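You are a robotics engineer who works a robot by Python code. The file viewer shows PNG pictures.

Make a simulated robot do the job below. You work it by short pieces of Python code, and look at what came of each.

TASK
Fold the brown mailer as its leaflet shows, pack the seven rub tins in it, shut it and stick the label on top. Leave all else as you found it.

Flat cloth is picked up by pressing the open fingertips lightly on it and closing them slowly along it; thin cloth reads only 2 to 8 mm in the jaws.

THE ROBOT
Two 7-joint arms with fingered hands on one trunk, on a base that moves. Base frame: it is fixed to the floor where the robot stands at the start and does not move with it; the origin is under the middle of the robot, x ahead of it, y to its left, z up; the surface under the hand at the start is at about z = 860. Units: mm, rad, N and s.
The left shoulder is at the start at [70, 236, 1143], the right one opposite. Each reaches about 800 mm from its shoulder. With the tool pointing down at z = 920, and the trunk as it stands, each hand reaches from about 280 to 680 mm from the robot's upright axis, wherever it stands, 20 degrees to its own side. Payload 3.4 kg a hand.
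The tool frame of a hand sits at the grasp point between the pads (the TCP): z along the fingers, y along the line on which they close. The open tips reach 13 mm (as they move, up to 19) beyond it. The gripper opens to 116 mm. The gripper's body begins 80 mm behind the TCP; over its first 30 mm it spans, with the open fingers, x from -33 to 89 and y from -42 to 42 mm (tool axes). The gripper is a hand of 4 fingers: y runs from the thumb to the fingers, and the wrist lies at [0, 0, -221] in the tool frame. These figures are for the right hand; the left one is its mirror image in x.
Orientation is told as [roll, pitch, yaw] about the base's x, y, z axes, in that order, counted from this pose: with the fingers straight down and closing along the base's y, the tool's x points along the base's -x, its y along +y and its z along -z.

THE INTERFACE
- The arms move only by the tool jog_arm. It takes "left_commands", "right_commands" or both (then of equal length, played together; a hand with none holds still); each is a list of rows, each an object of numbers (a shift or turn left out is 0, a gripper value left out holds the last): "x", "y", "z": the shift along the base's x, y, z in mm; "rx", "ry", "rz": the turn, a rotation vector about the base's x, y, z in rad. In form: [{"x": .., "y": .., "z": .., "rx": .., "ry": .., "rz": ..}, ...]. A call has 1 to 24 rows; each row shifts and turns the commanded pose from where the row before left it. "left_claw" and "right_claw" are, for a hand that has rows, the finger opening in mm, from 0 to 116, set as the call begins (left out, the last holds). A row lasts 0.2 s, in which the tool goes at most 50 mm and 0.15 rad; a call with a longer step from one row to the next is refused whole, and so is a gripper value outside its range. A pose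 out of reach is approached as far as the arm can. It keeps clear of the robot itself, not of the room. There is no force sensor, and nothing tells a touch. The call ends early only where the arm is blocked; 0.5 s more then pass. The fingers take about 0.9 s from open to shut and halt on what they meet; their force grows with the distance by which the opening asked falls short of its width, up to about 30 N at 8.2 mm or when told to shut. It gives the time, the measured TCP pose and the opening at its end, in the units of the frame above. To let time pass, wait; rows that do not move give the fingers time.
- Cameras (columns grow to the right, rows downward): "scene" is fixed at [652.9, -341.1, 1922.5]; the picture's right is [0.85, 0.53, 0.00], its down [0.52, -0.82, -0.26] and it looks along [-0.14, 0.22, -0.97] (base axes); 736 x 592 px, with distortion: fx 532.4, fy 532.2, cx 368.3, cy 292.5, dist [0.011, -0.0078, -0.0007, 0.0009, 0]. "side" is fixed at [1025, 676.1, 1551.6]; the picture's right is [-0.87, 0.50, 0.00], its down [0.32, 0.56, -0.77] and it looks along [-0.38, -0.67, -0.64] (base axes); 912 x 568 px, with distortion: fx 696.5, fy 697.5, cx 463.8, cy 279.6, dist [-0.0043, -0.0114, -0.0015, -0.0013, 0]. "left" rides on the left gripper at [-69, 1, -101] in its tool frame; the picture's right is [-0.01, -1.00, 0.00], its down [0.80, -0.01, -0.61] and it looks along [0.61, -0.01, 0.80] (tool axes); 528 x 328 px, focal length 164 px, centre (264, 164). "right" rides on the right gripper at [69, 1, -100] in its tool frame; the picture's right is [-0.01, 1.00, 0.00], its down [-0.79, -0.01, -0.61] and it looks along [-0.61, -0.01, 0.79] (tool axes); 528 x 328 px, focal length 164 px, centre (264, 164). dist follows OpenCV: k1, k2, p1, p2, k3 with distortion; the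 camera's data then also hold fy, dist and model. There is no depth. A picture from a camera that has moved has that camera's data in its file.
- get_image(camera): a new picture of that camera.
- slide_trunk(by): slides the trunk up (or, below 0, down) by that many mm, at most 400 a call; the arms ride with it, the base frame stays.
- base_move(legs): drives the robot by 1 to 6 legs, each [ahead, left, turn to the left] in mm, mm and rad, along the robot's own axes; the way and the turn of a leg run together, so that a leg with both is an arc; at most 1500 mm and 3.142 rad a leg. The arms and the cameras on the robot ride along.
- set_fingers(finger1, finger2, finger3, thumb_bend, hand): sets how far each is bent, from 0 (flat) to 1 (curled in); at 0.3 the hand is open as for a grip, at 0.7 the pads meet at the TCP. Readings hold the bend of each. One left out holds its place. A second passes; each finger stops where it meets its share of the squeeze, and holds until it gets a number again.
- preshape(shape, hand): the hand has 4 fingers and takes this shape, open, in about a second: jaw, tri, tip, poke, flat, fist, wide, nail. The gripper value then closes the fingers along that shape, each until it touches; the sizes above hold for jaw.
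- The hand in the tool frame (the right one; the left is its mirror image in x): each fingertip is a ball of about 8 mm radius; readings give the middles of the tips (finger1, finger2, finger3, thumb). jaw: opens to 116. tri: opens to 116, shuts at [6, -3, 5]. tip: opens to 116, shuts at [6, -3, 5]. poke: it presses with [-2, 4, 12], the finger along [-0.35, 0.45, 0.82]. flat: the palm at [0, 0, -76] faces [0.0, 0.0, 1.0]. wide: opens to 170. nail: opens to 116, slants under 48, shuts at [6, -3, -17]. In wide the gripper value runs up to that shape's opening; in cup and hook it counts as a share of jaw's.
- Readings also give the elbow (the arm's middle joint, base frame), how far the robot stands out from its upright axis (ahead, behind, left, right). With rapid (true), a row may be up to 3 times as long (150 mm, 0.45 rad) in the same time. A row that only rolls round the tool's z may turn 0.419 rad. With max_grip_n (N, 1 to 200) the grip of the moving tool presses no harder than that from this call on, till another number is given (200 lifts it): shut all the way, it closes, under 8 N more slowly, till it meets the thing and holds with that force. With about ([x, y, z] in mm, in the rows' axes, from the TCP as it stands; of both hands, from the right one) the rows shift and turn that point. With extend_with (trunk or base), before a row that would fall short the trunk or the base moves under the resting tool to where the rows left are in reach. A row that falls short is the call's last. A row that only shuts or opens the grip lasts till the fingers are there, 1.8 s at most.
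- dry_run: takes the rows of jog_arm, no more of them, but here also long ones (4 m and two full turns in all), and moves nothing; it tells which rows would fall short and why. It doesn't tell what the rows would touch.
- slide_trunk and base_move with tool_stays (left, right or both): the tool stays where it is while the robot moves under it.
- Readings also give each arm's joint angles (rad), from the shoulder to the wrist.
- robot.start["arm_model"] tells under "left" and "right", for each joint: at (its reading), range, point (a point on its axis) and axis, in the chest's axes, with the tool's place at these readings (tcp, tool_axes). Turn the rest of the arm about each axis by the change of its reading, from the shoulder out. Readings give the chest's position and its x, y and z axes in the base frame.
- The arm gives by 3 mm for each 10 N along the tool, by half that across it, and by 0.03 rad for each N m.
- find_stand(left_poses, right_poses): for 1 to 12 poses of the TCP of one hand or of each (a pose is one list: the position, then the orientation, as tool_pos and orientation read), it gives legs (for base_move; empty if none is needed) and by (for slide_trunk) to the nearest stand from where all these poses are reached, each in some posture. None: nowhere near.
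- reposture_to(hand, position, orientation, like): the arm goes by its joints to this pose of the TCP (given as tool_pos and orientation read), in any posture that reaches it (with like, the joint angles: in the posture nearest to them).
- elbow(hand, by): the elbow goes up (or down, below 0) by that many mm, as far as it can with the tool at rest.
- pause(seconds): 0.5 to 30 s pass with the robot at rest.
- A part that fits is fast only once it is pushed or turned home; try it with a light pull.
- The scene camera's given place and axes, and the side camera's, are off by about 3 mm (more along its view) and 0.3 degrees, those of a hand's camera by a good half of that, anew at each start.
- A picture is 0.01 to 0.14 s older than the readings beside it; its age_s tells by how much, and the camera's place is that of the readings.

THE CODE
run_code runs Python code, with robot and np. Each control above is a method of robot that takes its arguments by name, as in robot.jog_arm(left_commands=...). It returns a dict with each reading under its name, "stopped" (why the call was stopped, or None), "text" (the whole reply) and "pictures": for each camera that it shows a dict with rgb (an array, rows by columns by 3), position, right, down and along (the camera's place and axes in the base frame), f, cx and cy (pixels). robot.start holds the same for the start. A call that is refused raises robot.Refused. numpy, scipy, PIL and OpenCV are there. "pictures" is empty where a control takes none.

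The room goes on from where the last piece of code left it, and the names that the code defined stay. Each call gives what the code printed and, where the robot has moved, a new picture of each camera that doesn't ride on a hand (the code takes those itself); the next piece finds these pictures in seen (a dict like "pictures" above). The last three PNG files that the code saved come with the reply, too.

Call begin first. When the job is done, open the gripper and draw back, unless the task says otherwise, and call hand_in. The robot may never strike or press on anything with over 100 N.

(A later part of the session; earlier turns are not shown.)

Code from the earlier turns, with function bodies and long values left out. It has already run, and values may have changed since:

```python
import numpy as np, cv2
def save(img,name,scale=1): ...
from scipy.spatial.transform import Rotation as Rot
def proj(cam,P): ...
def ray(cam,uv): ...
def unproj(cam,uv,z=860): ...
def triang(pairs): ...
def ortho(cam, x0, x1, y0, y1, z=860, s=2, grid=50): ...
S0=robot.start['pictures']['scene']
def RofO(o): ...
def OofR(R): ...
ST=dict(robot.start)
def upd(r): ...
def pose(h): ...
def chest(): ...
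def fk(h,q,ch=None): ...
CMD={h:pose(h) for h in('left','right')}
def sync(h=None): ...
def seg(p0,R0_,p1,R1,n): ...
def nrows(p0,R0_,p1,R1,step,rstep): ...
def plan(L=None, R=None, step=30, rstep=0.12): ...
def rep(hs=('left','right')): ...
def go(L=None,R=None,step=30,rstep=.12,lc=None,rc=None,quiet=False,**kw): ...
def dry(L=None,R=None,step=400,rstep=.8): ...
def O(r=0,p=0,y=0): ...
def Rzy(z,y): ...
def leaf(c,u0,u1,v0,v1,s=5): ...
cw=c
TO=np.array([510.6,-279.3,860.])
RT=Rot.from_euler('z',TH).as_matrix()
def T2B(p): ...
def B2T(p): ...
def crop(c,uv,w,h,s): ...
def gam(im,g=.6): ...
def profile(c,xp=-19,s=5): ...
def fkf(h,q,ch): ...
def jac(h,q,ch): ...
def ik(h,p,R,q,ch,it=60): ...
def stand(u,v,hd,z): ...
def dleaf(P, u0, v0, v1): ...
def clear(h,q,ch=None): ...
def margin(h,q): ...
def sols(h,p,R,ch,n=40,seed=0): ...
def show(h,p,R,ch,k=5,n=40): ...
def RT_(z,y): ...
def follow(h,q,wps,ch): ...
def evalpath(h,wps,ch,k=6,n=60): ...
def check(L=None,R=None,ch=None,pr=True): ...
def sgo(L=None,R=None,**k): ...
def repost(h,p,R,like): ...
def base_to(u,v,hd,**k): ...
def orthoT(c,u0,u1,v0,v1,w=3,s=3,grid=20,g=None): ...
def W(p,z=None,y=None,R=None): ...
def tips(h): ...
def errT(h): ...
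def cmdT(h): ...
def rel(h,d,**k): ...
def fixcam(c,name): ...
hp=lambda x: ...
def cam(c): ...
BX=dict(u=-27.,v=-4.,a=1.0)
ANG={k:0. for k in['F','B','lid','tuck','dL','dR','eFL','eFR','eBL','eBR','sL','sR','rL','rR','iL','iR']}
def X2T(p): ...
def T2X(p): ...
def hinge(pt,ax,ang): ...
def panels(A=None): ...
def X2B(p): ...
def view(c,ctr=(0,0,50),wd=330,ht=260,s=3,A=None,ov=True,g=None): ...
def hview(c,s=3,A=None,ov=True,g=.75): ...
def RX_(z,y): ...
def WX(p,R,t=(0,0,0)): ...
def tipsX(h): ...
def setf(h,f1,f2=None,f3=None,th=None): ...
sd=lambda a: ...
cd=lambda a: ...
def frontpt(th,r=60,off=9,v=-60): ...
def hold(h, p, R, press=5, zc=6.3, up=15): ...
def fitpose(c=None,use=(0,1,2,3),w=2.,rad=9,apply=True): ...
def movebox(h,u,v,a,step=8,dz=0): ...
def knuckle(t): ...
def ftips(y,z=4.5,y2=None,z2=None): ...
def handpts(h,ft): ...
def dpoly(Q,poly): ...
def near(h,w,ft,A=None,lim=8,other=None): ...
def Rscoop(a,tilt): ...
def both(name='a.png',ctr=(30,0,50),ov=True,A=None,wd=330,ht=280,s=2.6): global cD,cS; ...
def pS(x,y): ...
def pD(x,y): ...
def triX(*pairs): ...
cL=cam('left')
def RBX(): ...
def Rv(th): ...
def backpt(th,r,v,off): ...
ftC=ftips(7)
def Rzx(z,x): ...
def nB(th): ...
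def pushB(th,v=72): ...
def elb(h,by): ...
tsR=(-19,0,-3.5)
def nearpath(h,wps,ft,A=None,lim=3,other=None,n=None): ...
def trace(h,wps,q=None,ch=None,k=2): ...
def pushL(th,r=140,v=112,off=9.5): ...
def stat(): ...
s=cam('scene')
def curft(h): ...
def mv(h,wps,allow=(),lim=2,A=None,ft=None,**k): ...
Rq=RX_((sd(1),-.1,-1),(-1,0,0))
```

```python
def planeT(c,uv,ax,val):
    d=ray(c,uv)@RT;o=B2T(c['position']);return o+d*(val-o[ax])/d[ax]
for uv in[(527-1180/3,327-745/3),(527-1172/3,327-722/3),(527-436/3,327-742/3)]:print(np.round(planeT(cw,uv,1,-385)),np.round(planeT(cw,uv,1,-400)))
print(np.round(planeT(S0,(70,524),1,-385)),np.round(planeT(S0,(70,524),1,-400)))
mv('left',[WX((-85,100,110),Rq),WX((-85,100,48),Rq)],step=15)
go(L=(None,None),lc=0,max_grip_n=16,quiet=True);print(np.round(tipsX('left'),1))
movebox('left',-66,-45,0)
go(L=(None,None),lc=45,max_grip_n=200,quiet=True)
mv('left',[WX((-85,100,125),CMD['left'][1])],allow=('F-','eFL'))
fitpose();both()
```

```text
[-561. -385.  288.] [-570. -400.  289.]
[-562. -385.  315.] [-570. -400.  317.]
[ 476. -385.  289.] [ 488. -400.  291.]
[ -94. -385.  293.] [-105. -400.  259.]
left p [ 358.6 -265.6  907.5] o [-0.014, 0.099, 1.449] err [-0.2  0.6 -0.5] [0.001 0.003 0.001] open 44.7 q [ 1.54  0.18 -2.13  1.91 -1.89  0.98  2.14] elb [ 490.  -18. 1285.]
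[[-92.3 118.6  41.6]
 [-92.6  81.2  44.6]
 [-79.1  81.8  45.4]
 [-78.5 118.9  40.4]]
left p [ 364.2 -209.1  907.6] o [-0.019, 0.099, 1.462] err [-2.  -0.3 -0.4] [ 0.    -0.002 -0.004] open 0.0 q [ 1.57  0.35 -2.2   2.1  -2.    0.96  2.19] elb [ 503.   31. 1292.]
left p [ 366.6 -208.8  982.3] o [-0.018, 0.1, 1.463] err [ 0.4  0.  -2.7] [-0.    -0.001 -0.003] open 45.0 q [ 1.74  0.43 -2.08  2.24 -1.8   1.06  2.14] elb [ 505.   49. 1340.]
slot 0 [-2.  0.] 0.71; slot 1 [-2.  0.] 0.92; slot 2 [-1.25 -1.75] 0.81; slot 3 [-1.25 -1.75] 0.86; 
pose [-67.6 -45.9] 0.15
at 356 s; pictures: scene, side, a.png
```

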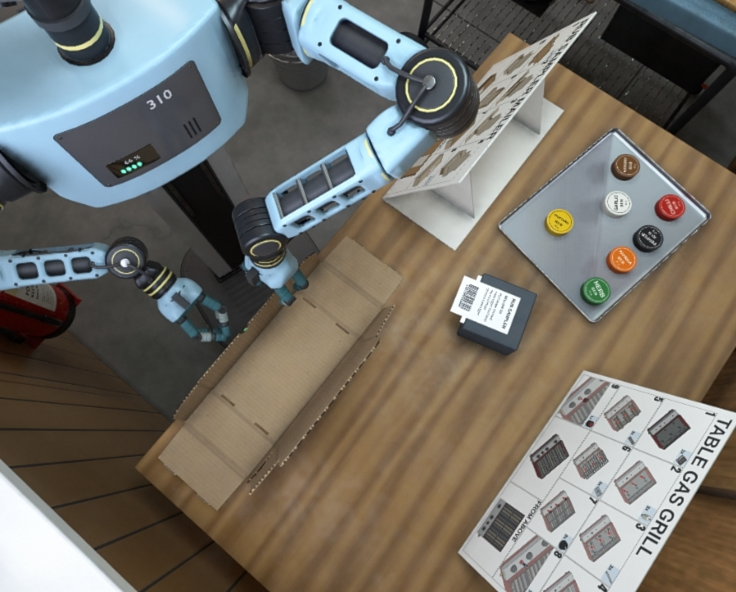

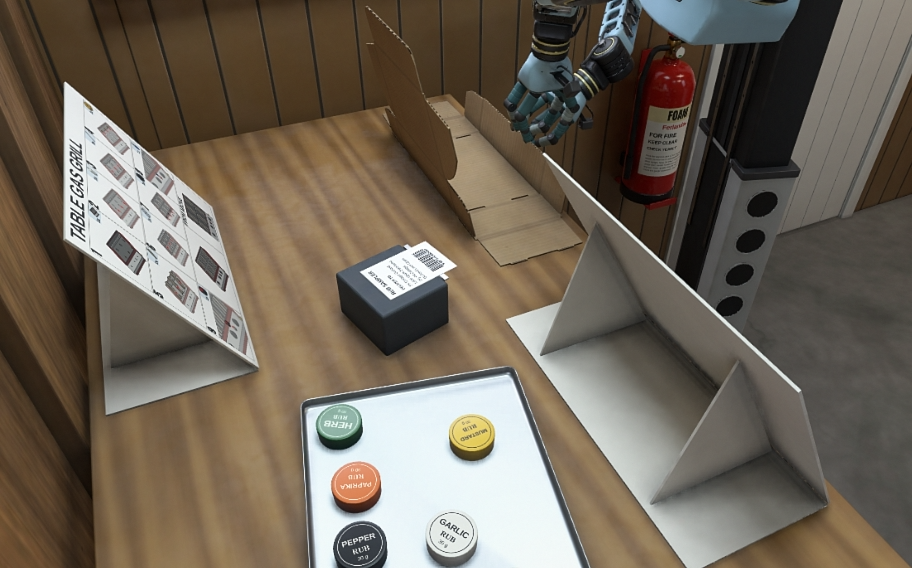

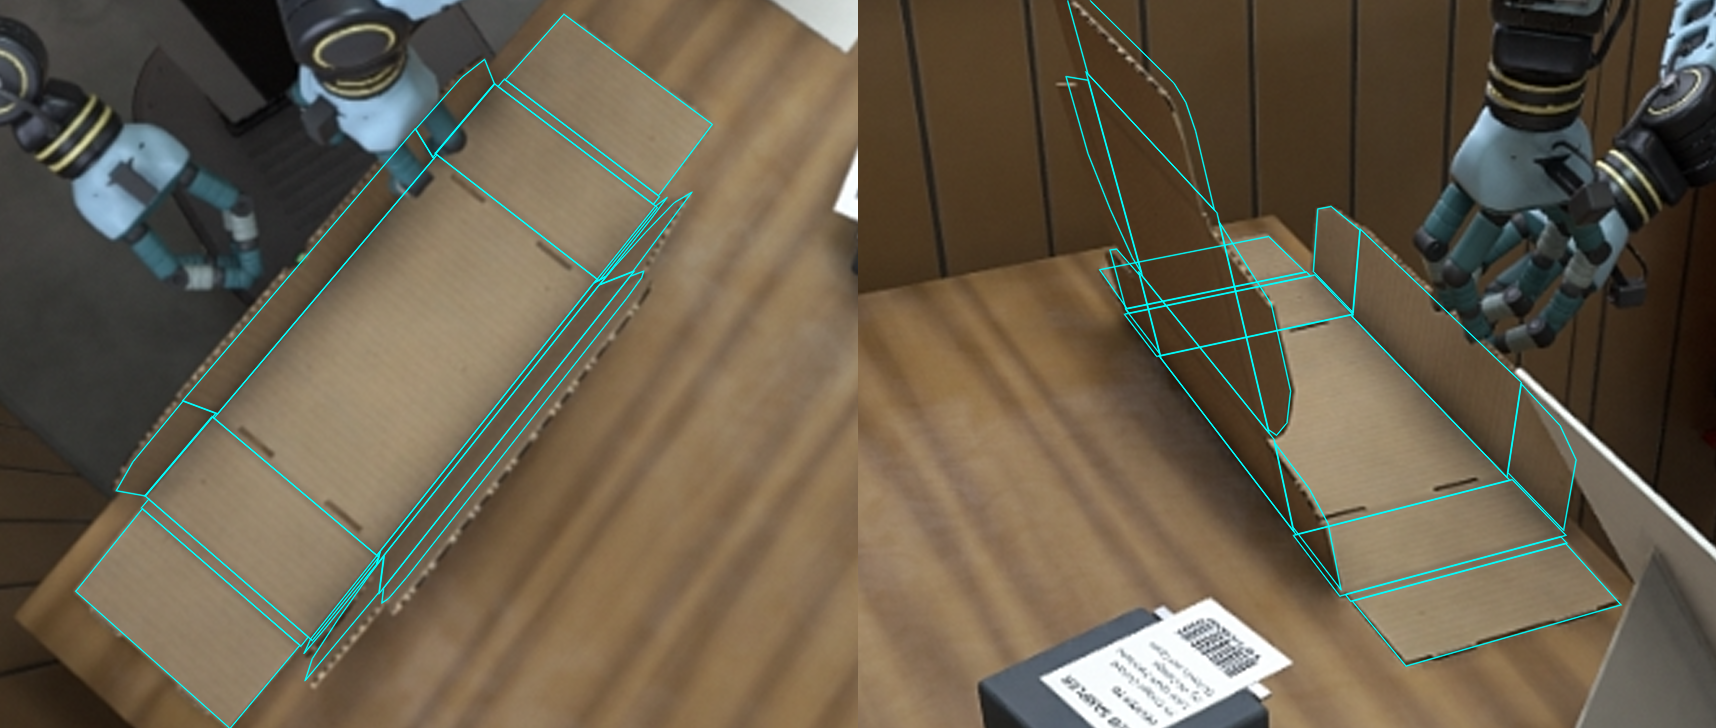

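```python
ANG.update(B=78.,lid=-1.,F=84.)
go(L=(None,None),lc=0,quiet=True)
w0=pushL(66)
mv('left',[W((-80,190,190),(0,-.3,-.95),(-.6,1,0)),(w0[0]+RT@np.array([0,110,45]),w0[1])],ft=ftC)
mv('left',[(w0[0]+RT@np.array([0,80,0]),w0[1]),w0],lim=4)
Rst=RX_((sd(55),0,-cd(55)),(0,1,0))
mv('right',[WX((-125,35,48),Rst,tsR)]);setf('right',.12)
mv('right',[WX((-94,35,48),Rst,tsR)],allow=('F-','eFL'),step=8)
fitpose(use=(2,3,0));both()
```

```text
left p [ 626.2 -112.2 1026. ] o [-0.849, 0.419, -0.179] err [-0.  -0.2 -0.1] [-0.     0.005  0.001] open 0.1 q [ 1.44  0.97 -1.86  1.23 -0.51  1.22 -1.29] elb [ 477.  193. 1278.]
left p [ 613.2 -222.   981. ] o [-0.849, 0.419, -0.179] err [-1.5 -0.6 -0.1] [-0.     0.005  0.001] open 0.1 q [ 1.36  0.67 -1.88  1.09 -0.46  1.06 -1.25] elb [ 495.  116. 1251.]
right p [ 309.2 -270.9  888.5] o [0.002, -0.96, -0.102] err [-0.6 -1.4 -1.9] [ 0.001 -0.     0.002] open 0.0 q [-0.37  0.64 -1.09  2.17 -0.97 -0.95 -0.32] elb [ -80. -465. 1081.]
right p [ 339.6 -274.8  890.3] o [0.002, -0.96, -0.102] err [-1.  -2.2 -0.1] [ 0.001 -0.     0.002] open 149.5 q [-0.3   0.58 -1.07  2.14 -0.87 -0.95 -0.39] elb [ -61. -459. 1068.]
slot 0 [0.25 1.  ] 0.74; slot 2 [ 0.   -0.75] 0.81; slot 3 [ 0.   -0.75] 0.86; 
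pose [-67.5 -46.1] 0.04
at 370 s; pictures: scene, side, a.png
```

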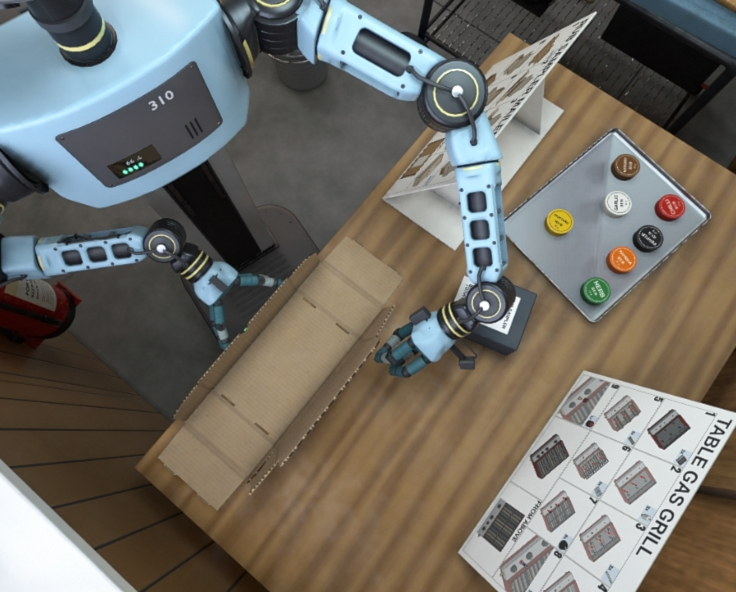

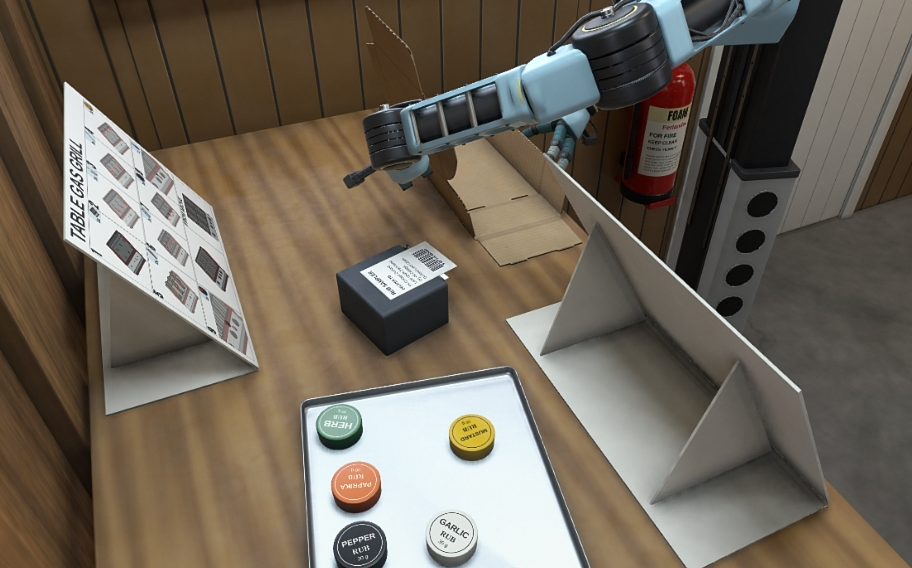

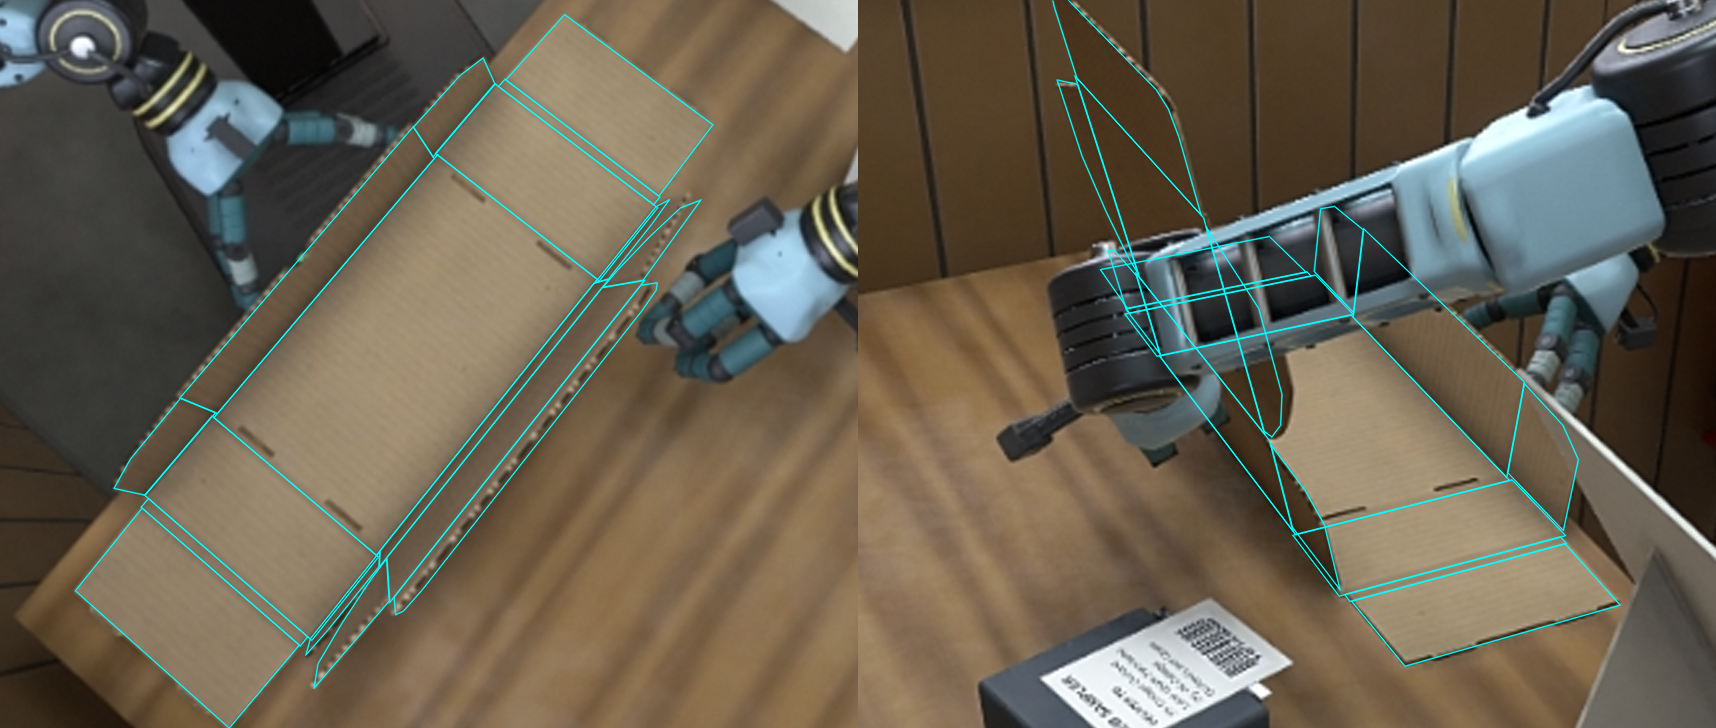

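```python
ANG['dL']=7.
sgo(L=[pushL(t) for t in(78,90,100,112)],R=[WX((-94+d,35,48),Rst,tsR) for d in(0,1,2,4)],step=10,rstep=.08)
both('a.png',ctr=(20,30,100),A={'B':108,'lid':7})
sgo(L=[pushL(t) for t in(120,128)],R=[WX((-94+d,35,48),Rst,tsR) for d in(5,6)],step=8,rstep=.08)
both('b.png',ctr=(20,30,100),A={'B':124,'lid':8})
```

```text
left p [ 506.7 -214.8  998.4] o [-0.67, -0.051, -0.381] err [ 0.8  0.2 -1.5] [-0.002  0.003  0.004] open 0.1 q [ 1.76  0.88 -2.23  1.94 -1.05  0.5  -0.97] elb [ 484.  174. 1323.]
right p [ 343.7 -272.8  890.8] o [0.002, -0.959, -0.1] err [-1.1  0.3  0.4] [0.001 0.001 0.004] open 149.5 q [-0.29  0.58 -1.07  2.14 -0.85 -0.95 -0.41] elb [ -57. -457. 1067.]
left p [ 470.3 -210.1  982.4] o [-0.58, -0.095, -0.35] err [-0.6  0.9 -1.3] [-0.006  0.    -0.002] open 0.1 q [ 1.73  0.88 -2.23  2.1  -1.61  0.48 -0.41] elb [ 487.  172. 1323.]
right p [ 345.3 -274.5  888.9] o [0.0, -0.959, -0.1] err [-1.5 -1.2 -1.5] [0.    0.001 0.002] open 149.5 q [-0.28  0.57 -1.07  2.12 -0.85 -0.94 -0.4 ] elb [ -60. -460. 1070.]
at 375 s; pictures: scene, side, a.png, b.png
```

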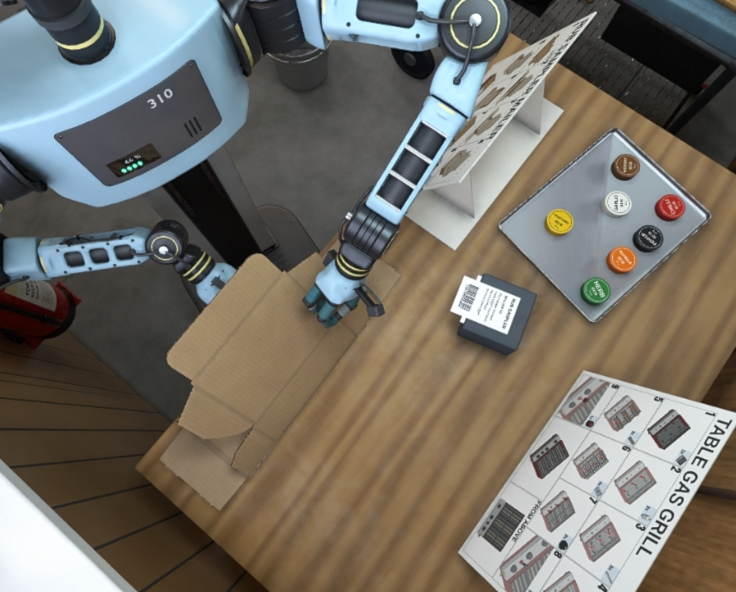

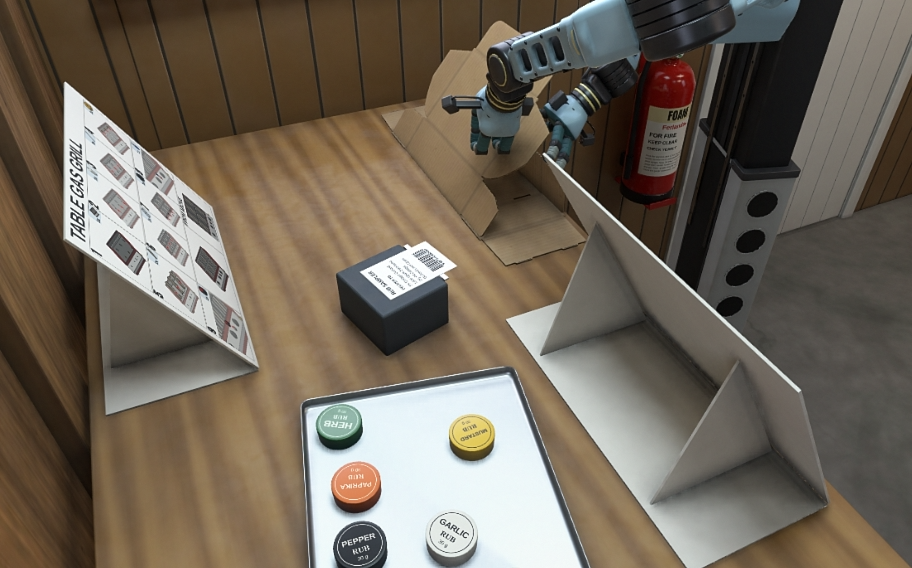

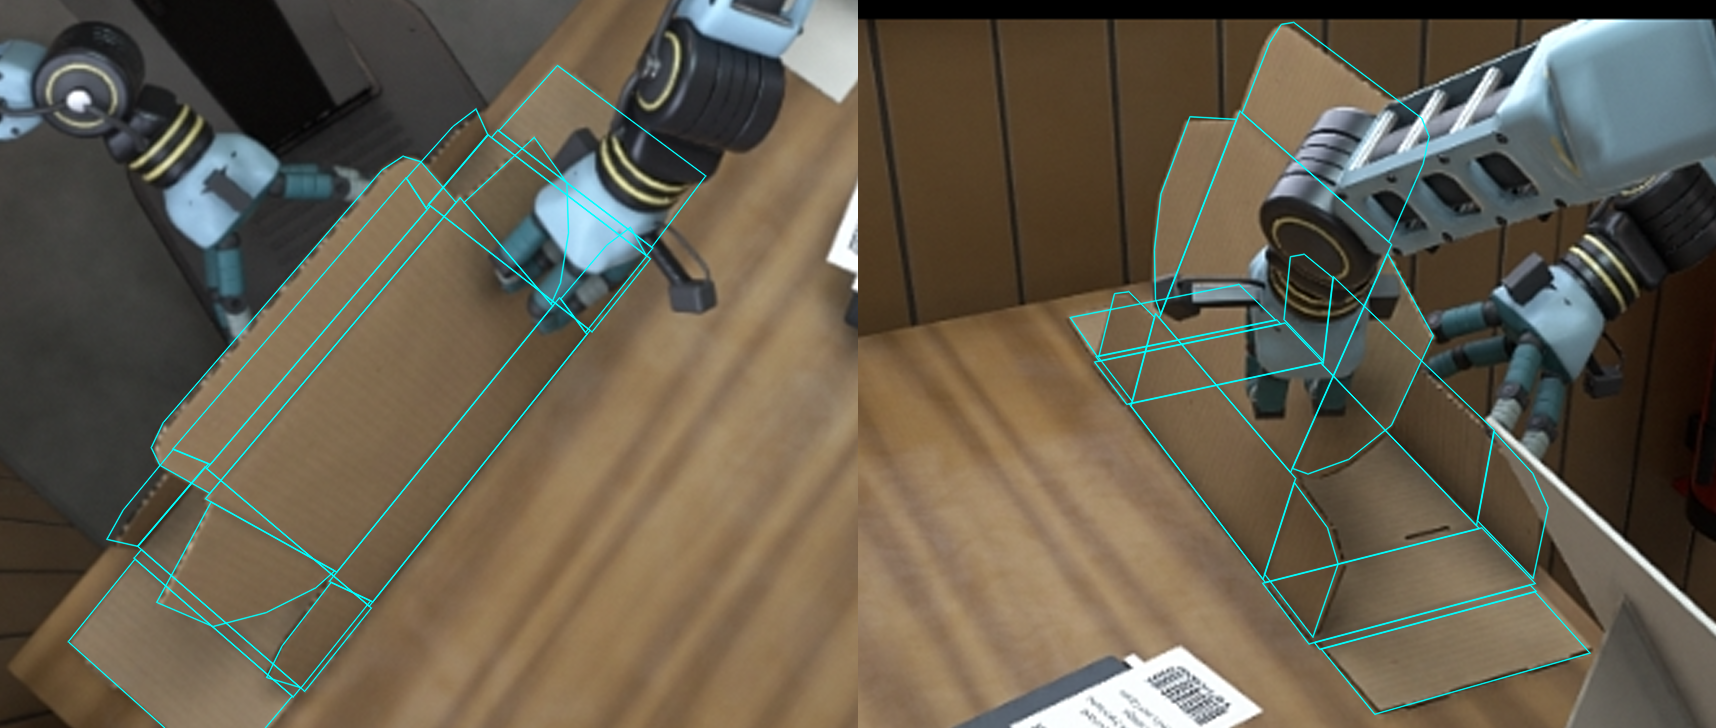

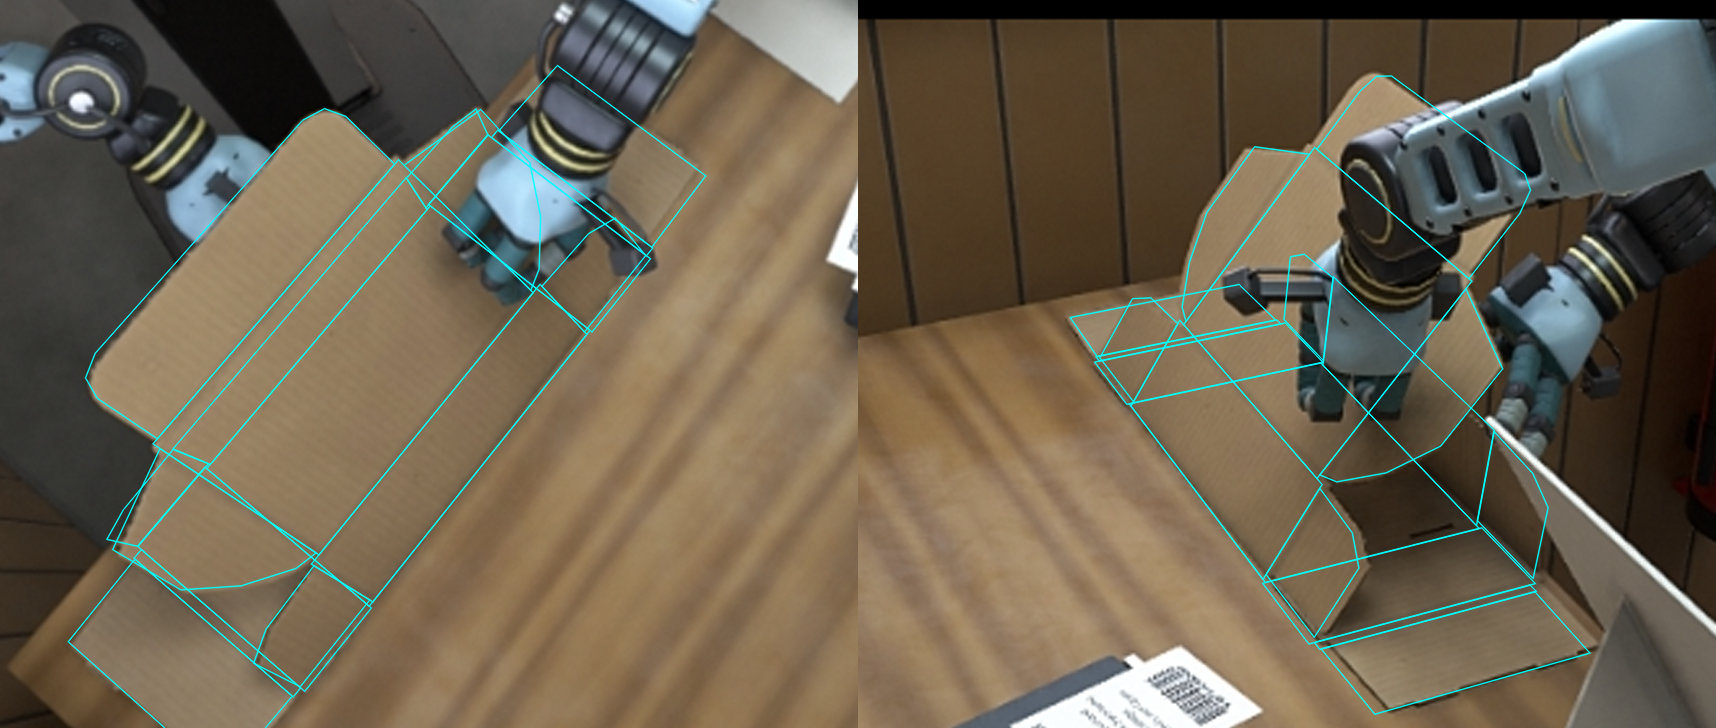

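```python
sgo(L=[pushL(t) for t in(135,141)],step=6,rstep=.08)
both('b.png',ctr=(20,30,100),A={'B':135,'lid':8})
sgo(L=[pushL(t) for t in(130,118,105,92,80,70)],R=[WX((-94+d,35,48),Rst,tsR) for d in(5,3,0,-3,-8,-20)],step=10,rstep=.08)
sgo(L=[(CMD['left'][0]+RT@np.array([0,85,0]),None),(CMD['left'][0]+RT@np.array([-20,110,60]),None)],step=20)
fitpose();both('a.png',ctr=(20,30,100),A={'B':90,'lid':0})
```

```text
left p [ 445.5 -207.7  963.6] o [-0.512, -0.111, -0.3] err [-1.4  0.1  0.1] [-0.001  0.002  0.003] open 0.1 q [ 1.64  0.86 -2.19  2.18 -2.    0.56 -0.02] elb [ 487.  165. 1306.]
left p [ 606.  -223.   983.2] o [-0.853, 0.419, -0.185] err [-0.3 -2.  -2.2] [-0.004  0.006 -0.002] open 0.1 q [ 1.28  0.7  -1.72  1.14 -0.6   1.07 -1.18] elb [ 491.  125. 1236.]
right p [ 320.9 -270.2  890.6] o [0.003, -0.956, -0.103] err [-0.1  0.4  0.2] [0.002 0.004 0.001] open 149.5 q [-0.35  0.61 -1.09  2.16 -0.93 -0.95 -0.35] elb [ -74. -464. 1078.]
left p [ 596.9 -111.3 1043.2] o [-0.85, 0.418, -0.182] err [-1.  -1.8 -2.2] [-0.001  0.004 -0.   ] open 0.1 q [ 1.38  1.1  -1.71  1.45 -0.64  1.18 -1.16] elb [ 458.  226. 1278.]
slot 0 [ 1.5 -8.5] 0.25; slot 1 [-9.  9.] 0.14; slot 2 [ 6.75 -3.  ] 0.15; slot 3 [-6.5  -7.25] 0.23; no fit
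at 385 s; pictures: scene, side, b.png, a.png
```

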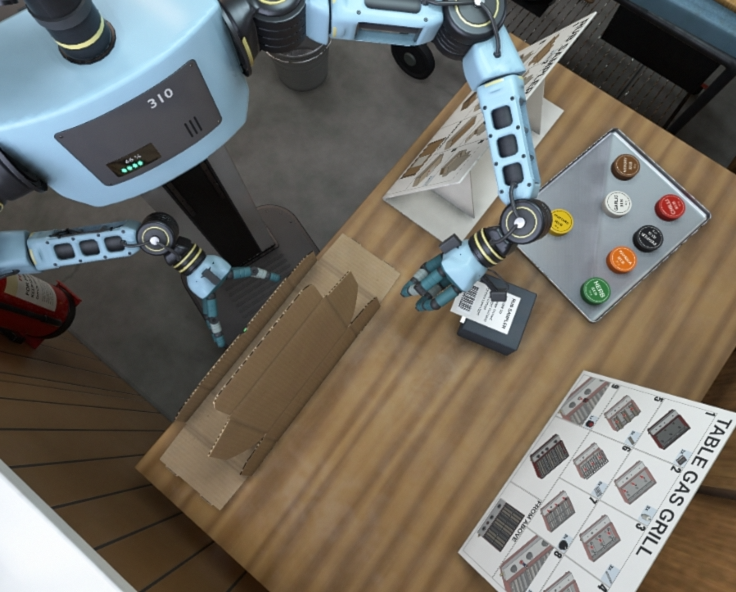

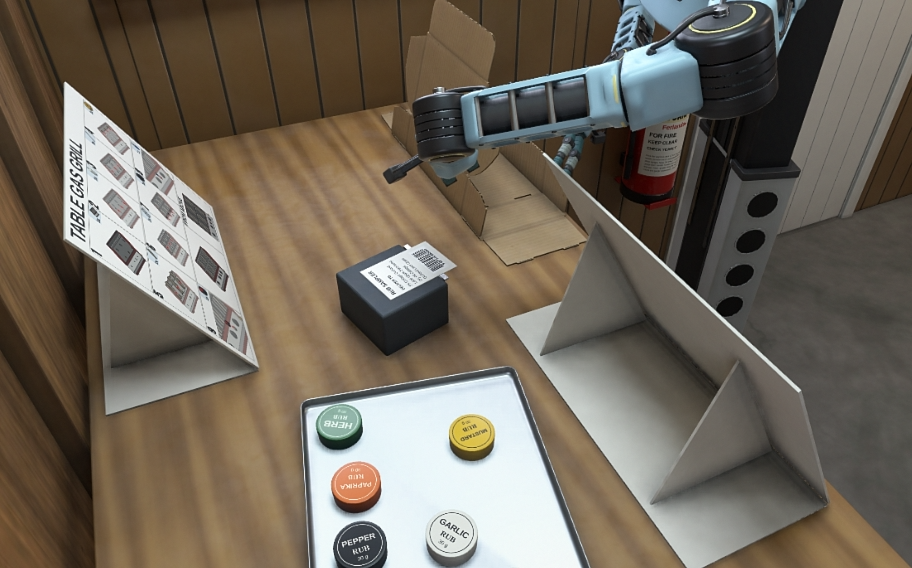

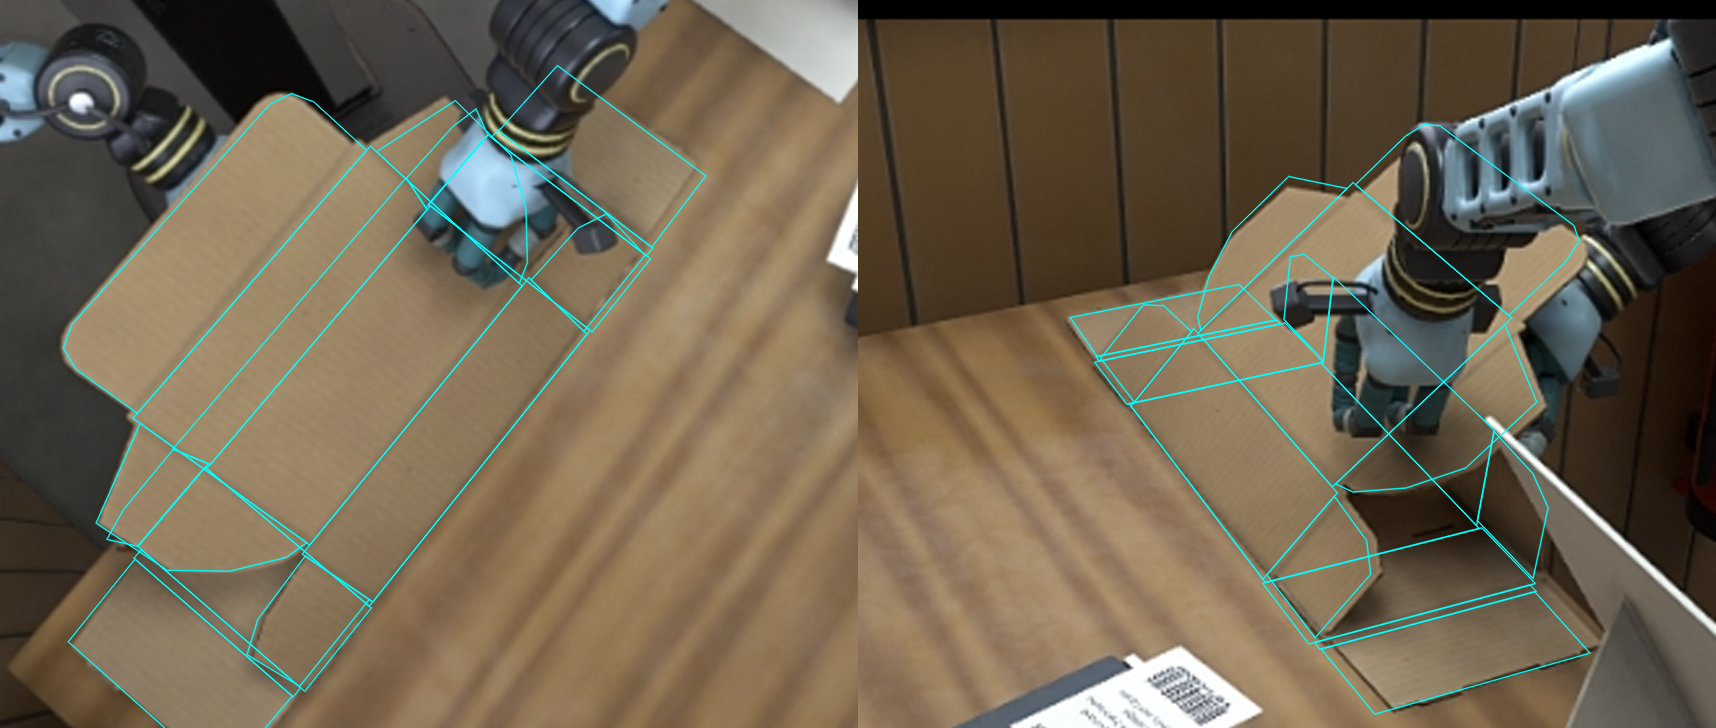

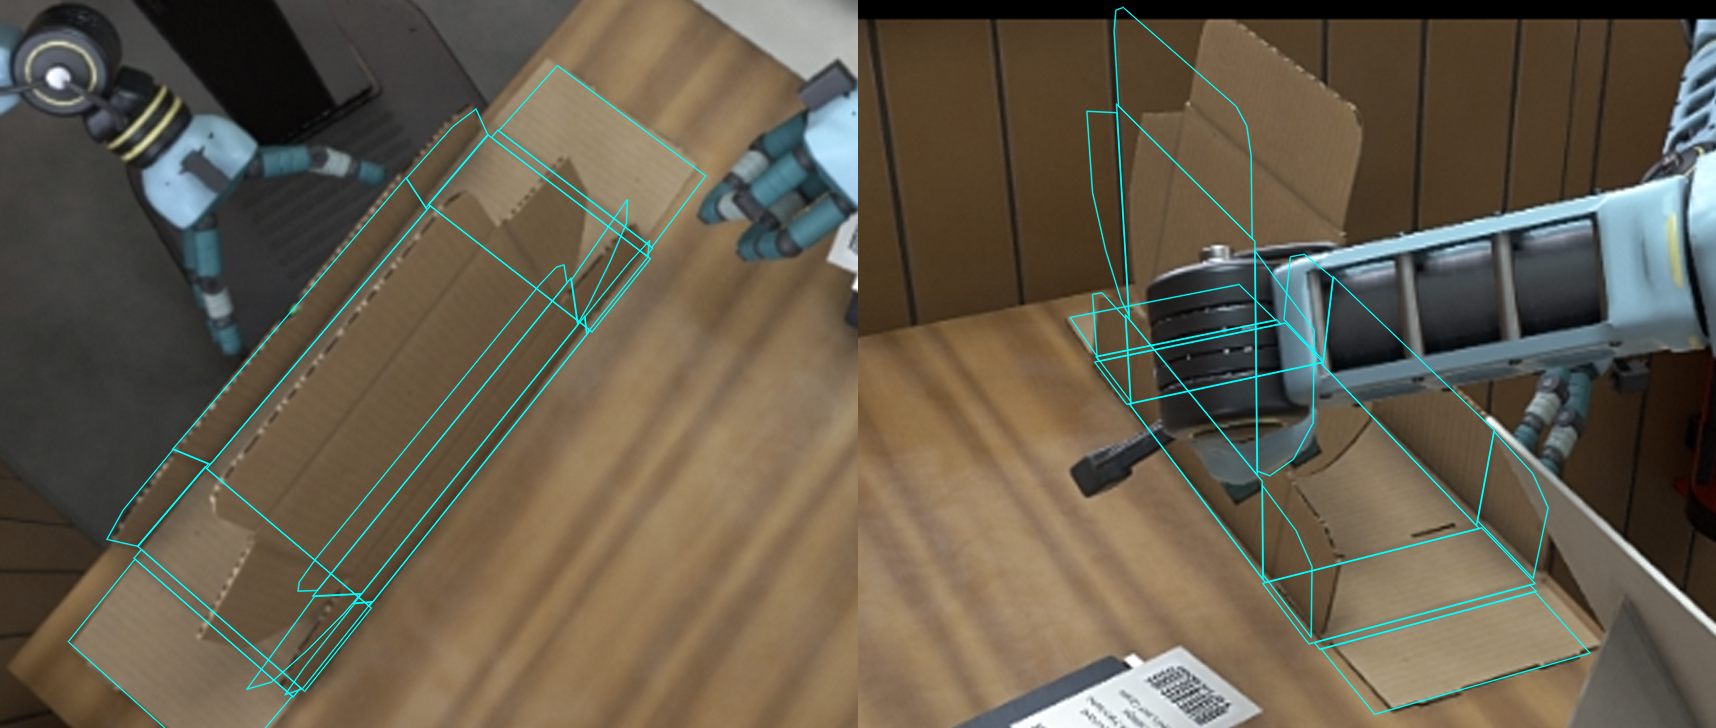

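```python
def gradim(c):
    if 'G' not in c:
        g=cv2.GaussianBlur(c['rgb'].astype(np.float32),(0,0),.7);c['G']=(cv2.Sobel(g,cv2.CV_32F,1,0)/8,cv2.Sobel(g,cv2.CV_32F,0,1)/8)
    return c['G']
def escore(cams,edges,A):
    P=panels(A);tot=0
    for c in cams:
        gx,gy=gradim(c)
        for n,i in edges:
            a,b=P[n][i],P[n][(i+1)%len(P[n])];k=max(4,int(np.linalg.norm(b-a)/4))
            q=proj(c,X2B(np.linspace(a,b,k)));t=np.gradient(q,axis=0);t/=np.linalg.norm(t,axis=1)[:,None]+1e-9
            q=q.astype(np.float32)[None]
            X=cv2.remap(gx,q[...,0],q[...,1],cv2.INTER_LINEAR)[0];Y=cv2.remap(gy,q[...,0],q[...,1],cv2.INTER_LINEAR)[0]
            tot+=np.minimum(np.linalg.norm(-X*t[:,1:]+Y*t[:,:1],axis=1),14).sum()
    return tot
def fitang(cams,key,edges,lo,hi,apply=True):
    ths=np.arange(lo,hi,.5);s=np.array([escore(cams,edges,{key:t}) for t in ths]);s=np.convolve(np.pad(s,2,'edge'),np.ones(5)/5,'valid');t=ths[s.argmax()]
    if apply:ANG[key]=float(t)
    return float(t),round(float(s.max()/np.median(s)),2)
def fitbox(cams,edges,rad=8):
    best=None;old=dict(BX)
    for st,rd in((2,rad),(.5,2)):
        c0=dict(BX);res=[]
        for it in range(2):
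            for k,sc in(('u',1),('v',1),('a',.25)):
                ds=np.arange(-rd,rd+.01,st)*sc;b=BX[k];ss=[]
                for d in ds: BX[k]=b+d;ss.append(escore(cams,edges,{}))
                BX[k]=b+ds[int(np.argmax(ss))]
    print('box',{k:round(float(v),1) for k,v in BX.items()})
FLAT=[('iL',0),('iL',1),('iL',2),('iR',0),('iR',1),('iR',2),('sL',2),('sR',2)]
def meas():
    global cS,cD
    cS=cam('scene');cD=cam('side')
    print('B',fitang([cS,cD],'B',[('eBL',1),('eBL',2),('eBL',3),('eBR',2),('eBR',3),('eBR',1)],80,112),'lid',fitang([cS,cD],'lid',[('tuck',i) for i in range(7)]+[('dR',4),('dR',3)],-10,15),'F',fitang([cS,cD],'F',[('F',1),('eFR',3),('eFL',3),('eFR',2)],75,100))
fitbox([cS,cD],FLAT);meas()
upd(robot.pause(seconds=30));meas()
both('a.png',ctr=(20,30,100))
```

```text
box {'u': -76.0, 'v': -45.6, 'a': 0.2}
B (100.0, 1.57) lid (1.5, 2.5) F (87.5, 1.67)
B (100.5, 1.6) lid (1.0, 2.6) F (87.5, 1.67)
at 415 s; pictures: scene, side, a.png
```

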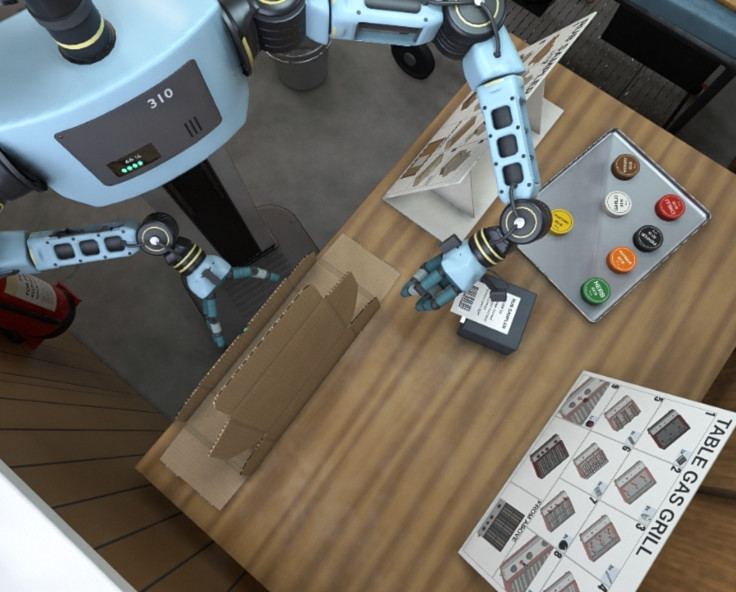

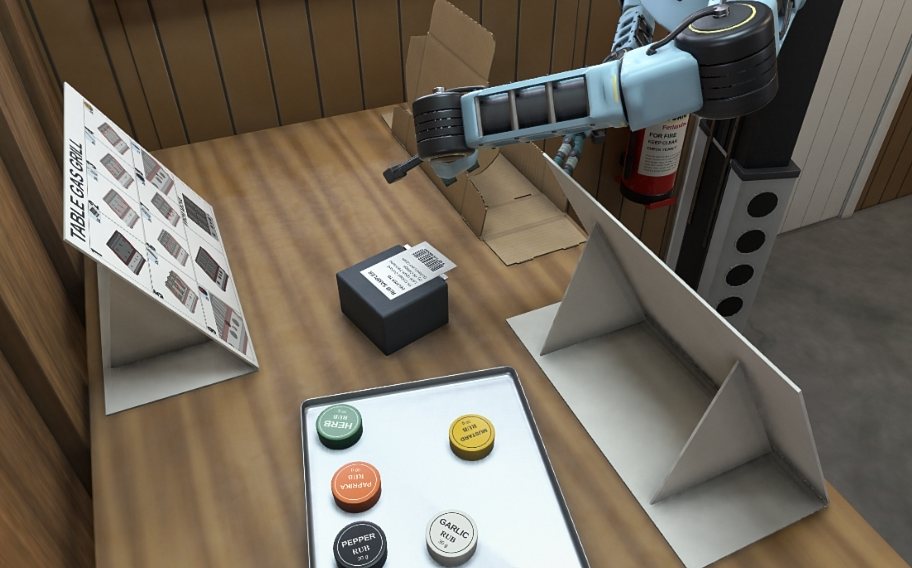

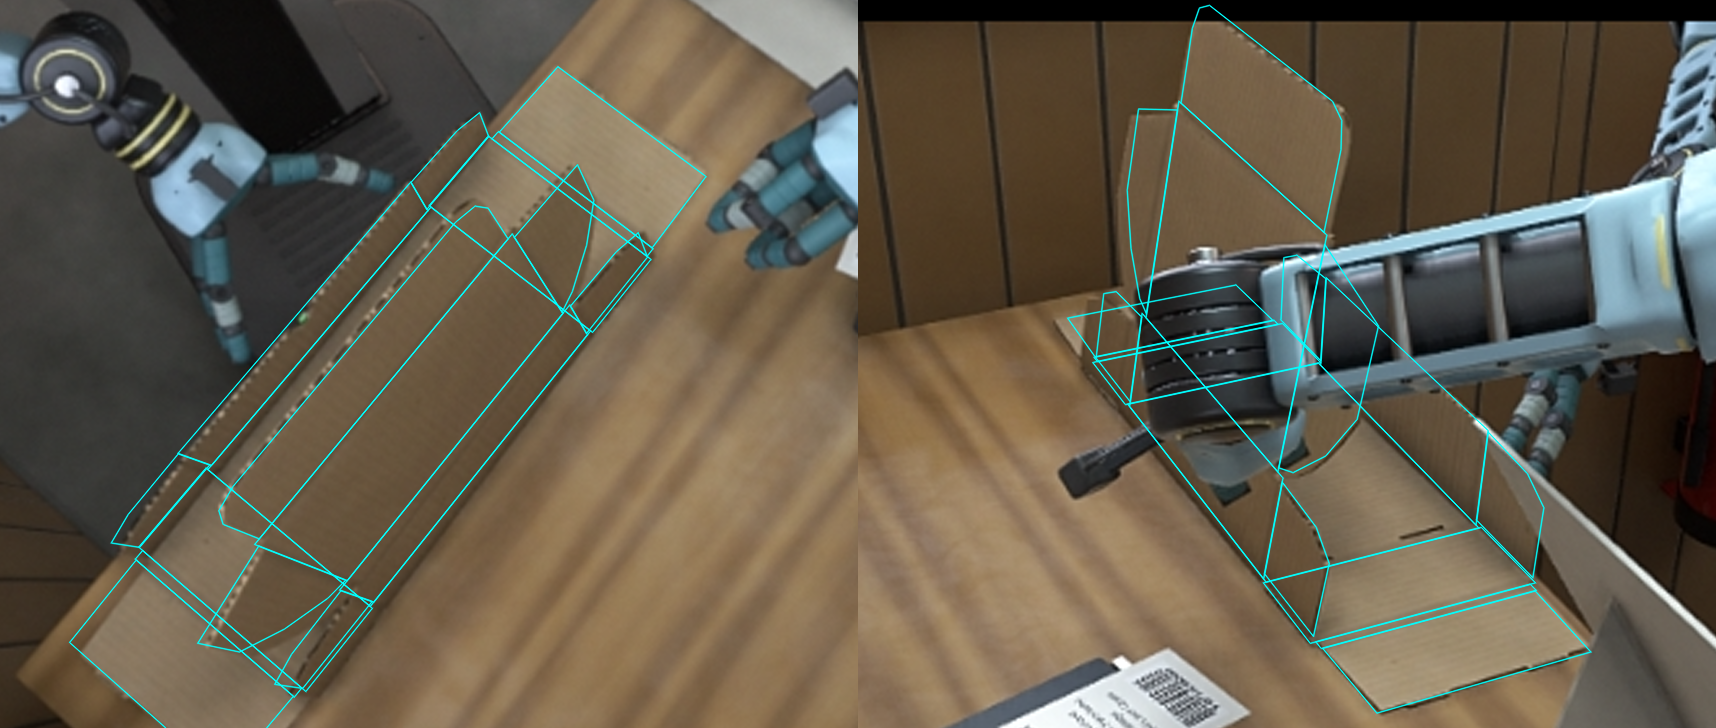

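```python
def fitbox(cams,edges,rad=9,ra=3):
    P=panels();pts=[];tan=[]
    for n,i in edges:
        a,b=P[n][i],P[n][(i+1)%len(P[n])];k=max(4,int(np.linalg.norm(b-a)/4));pts.append(np.linspace(a,b,k));tan.append(np.tile((b-a)/np.linalg.norm(b-a),(k,1)))
    pts=np.vstack(pts);tan=np.vstack(tan)
    for st,rd,sa,rda in((1.5,rad,.4,ra),(.4,1.6,.1,.4)):
        ds=np.arange(-rd,rd+.01,st);DU,DV=np.meshgrid(ds,ds,indexing='ij');off=np.stack([DU.ravel(),DV.ravel(),0*DU.ravel()],1);best=(-1,)
        for da in np.arange(-rda,rda+.01,sa):
            Rz=Rot.from_euler('z',BX['a']+da,degrees=True).as_matrix();Q=pts@Rz.T+[BX['u'],BX['v'],0];s=0
            for c in cams:
                gx,gy=gradim(c);t=proj(c,TO+(Q+tan@Rz.T)@RT.T)-proj(c,TO+Q@RT.T);t/=np.linalg.norm(t,axis=1)[:,None]+1e-9
                q=proj(c,TO+(Q[None]+off[:,None])@RT.T).astype(np.float32)
                X=cv2.remap(gx,q[...,0],q[...,1],cv2.INTER_LINEAR);Y=cv2.remap(gy,q[...,0],q[...,1],cv2.INTER_LINEAR)
                s=s+np.minimum(np.linalg.norm(-X*t[None,:,1:]+Y*t[None,:,:1],axis=2),14).sum(1)
            if s.max()>best[0]:best=(s.max(),off[s.argmax()],da)
        BX.update(u=BX['u']+best[1][0],v=BX['v']+best[1][1],a=BX['a']+best[2])
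    print('box',{k:round(float(v),1) for k,v in BX.items()})
fitbox([cS,cD],FLAT);meas()
mv('left',[W((-40,230,200),(0,-.45,-.9),(-.5,1,0)),W((-110,170,170),(0,-.3,-.95),(-1,0,0))])
cL=cam('left');fitpose(cL,apply=False);save(hview(cL),'l.png');both('a.png',ctr=(20,30,100))
```

```text
box {'u': -70.4, 'v': -44.5, 'a': 1.7}
B (100.5, 1.83) lid (3.0, 3.54) F (84.0, 2.04)
check left reach False margin 0.00 ('leaf', 26) qend [ 1.54  1.29 -1.83  2.51 -1.8   1.11  1.54]
Traceback (most recent call last):
  File "code68", line 20, in <module>
    mv('left',[W((-40,230,200),(0,-.45,-.9),(-.5,1,0)),W((-110,170,170),(0,-.3,-.95),(-1,0,0))])
    ~~^^^^^^^^^^^^^^^^^^^^^^^^^^^^^^^^^^^^^^^^^^^^^^^^^^^^^^^^^^^^^^^^^^^^^^^^^^^^^^^^^^^^^^^^^^
  File "code61", line 13, in mv
    return sgo(**{'L' if h=='left' else 'R':W_},**k)
  File "code14", line 16, in sgo
    if not check(L,R,pr=False): raise RuntimeError('check failed')
                                ^^^^^^^^^^^^^^^^^^^^^^^^^^^^^^^^^^
RuntimeError: check failed
at 415 s; pictures: none, as the robot has not moved
```

```python
go(R=(CMD['right'][0]+RT@np.array([-10,0,0]),None),rc=60,quiet=True);upd(robot.pause(seconds=.8))
RhR=RX_((.12,0,-1),(0,1,0))
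wp=[WX((-125,-10,105),RX_((sd(40),0,-cd(40)),(0,1,0))),WX((-60,-25,120),RX_((.3,0,-1),(0,1,0))),WX((-28,-28,100),RhR),WX((-22,-28,45),RhR)]
check(R=wp);nearpath('right',wp,curft('right'))
wl=[W((20,210,170),(-.2,-.6,-.75),(-.5,1,0)),WX((10,250,130),RX_((0,-.55,-.83),(-1,0,0)))]
check(L=wl);nearpath('left',wl,ftips(66))
```

```text
check right reach False margin 0.00 ('sill', 55) qend [ 0.29  0.28 -0.75  1.88  0.37 -1.77 -1.08]
near right {}
check left reach True margin 0.16 ('leaf', 1) qend [ 1.47  1.57 -2.    2.35 -1.63  0.68  0.99]
near left {}
at 416 s; pictures: scene, side
```

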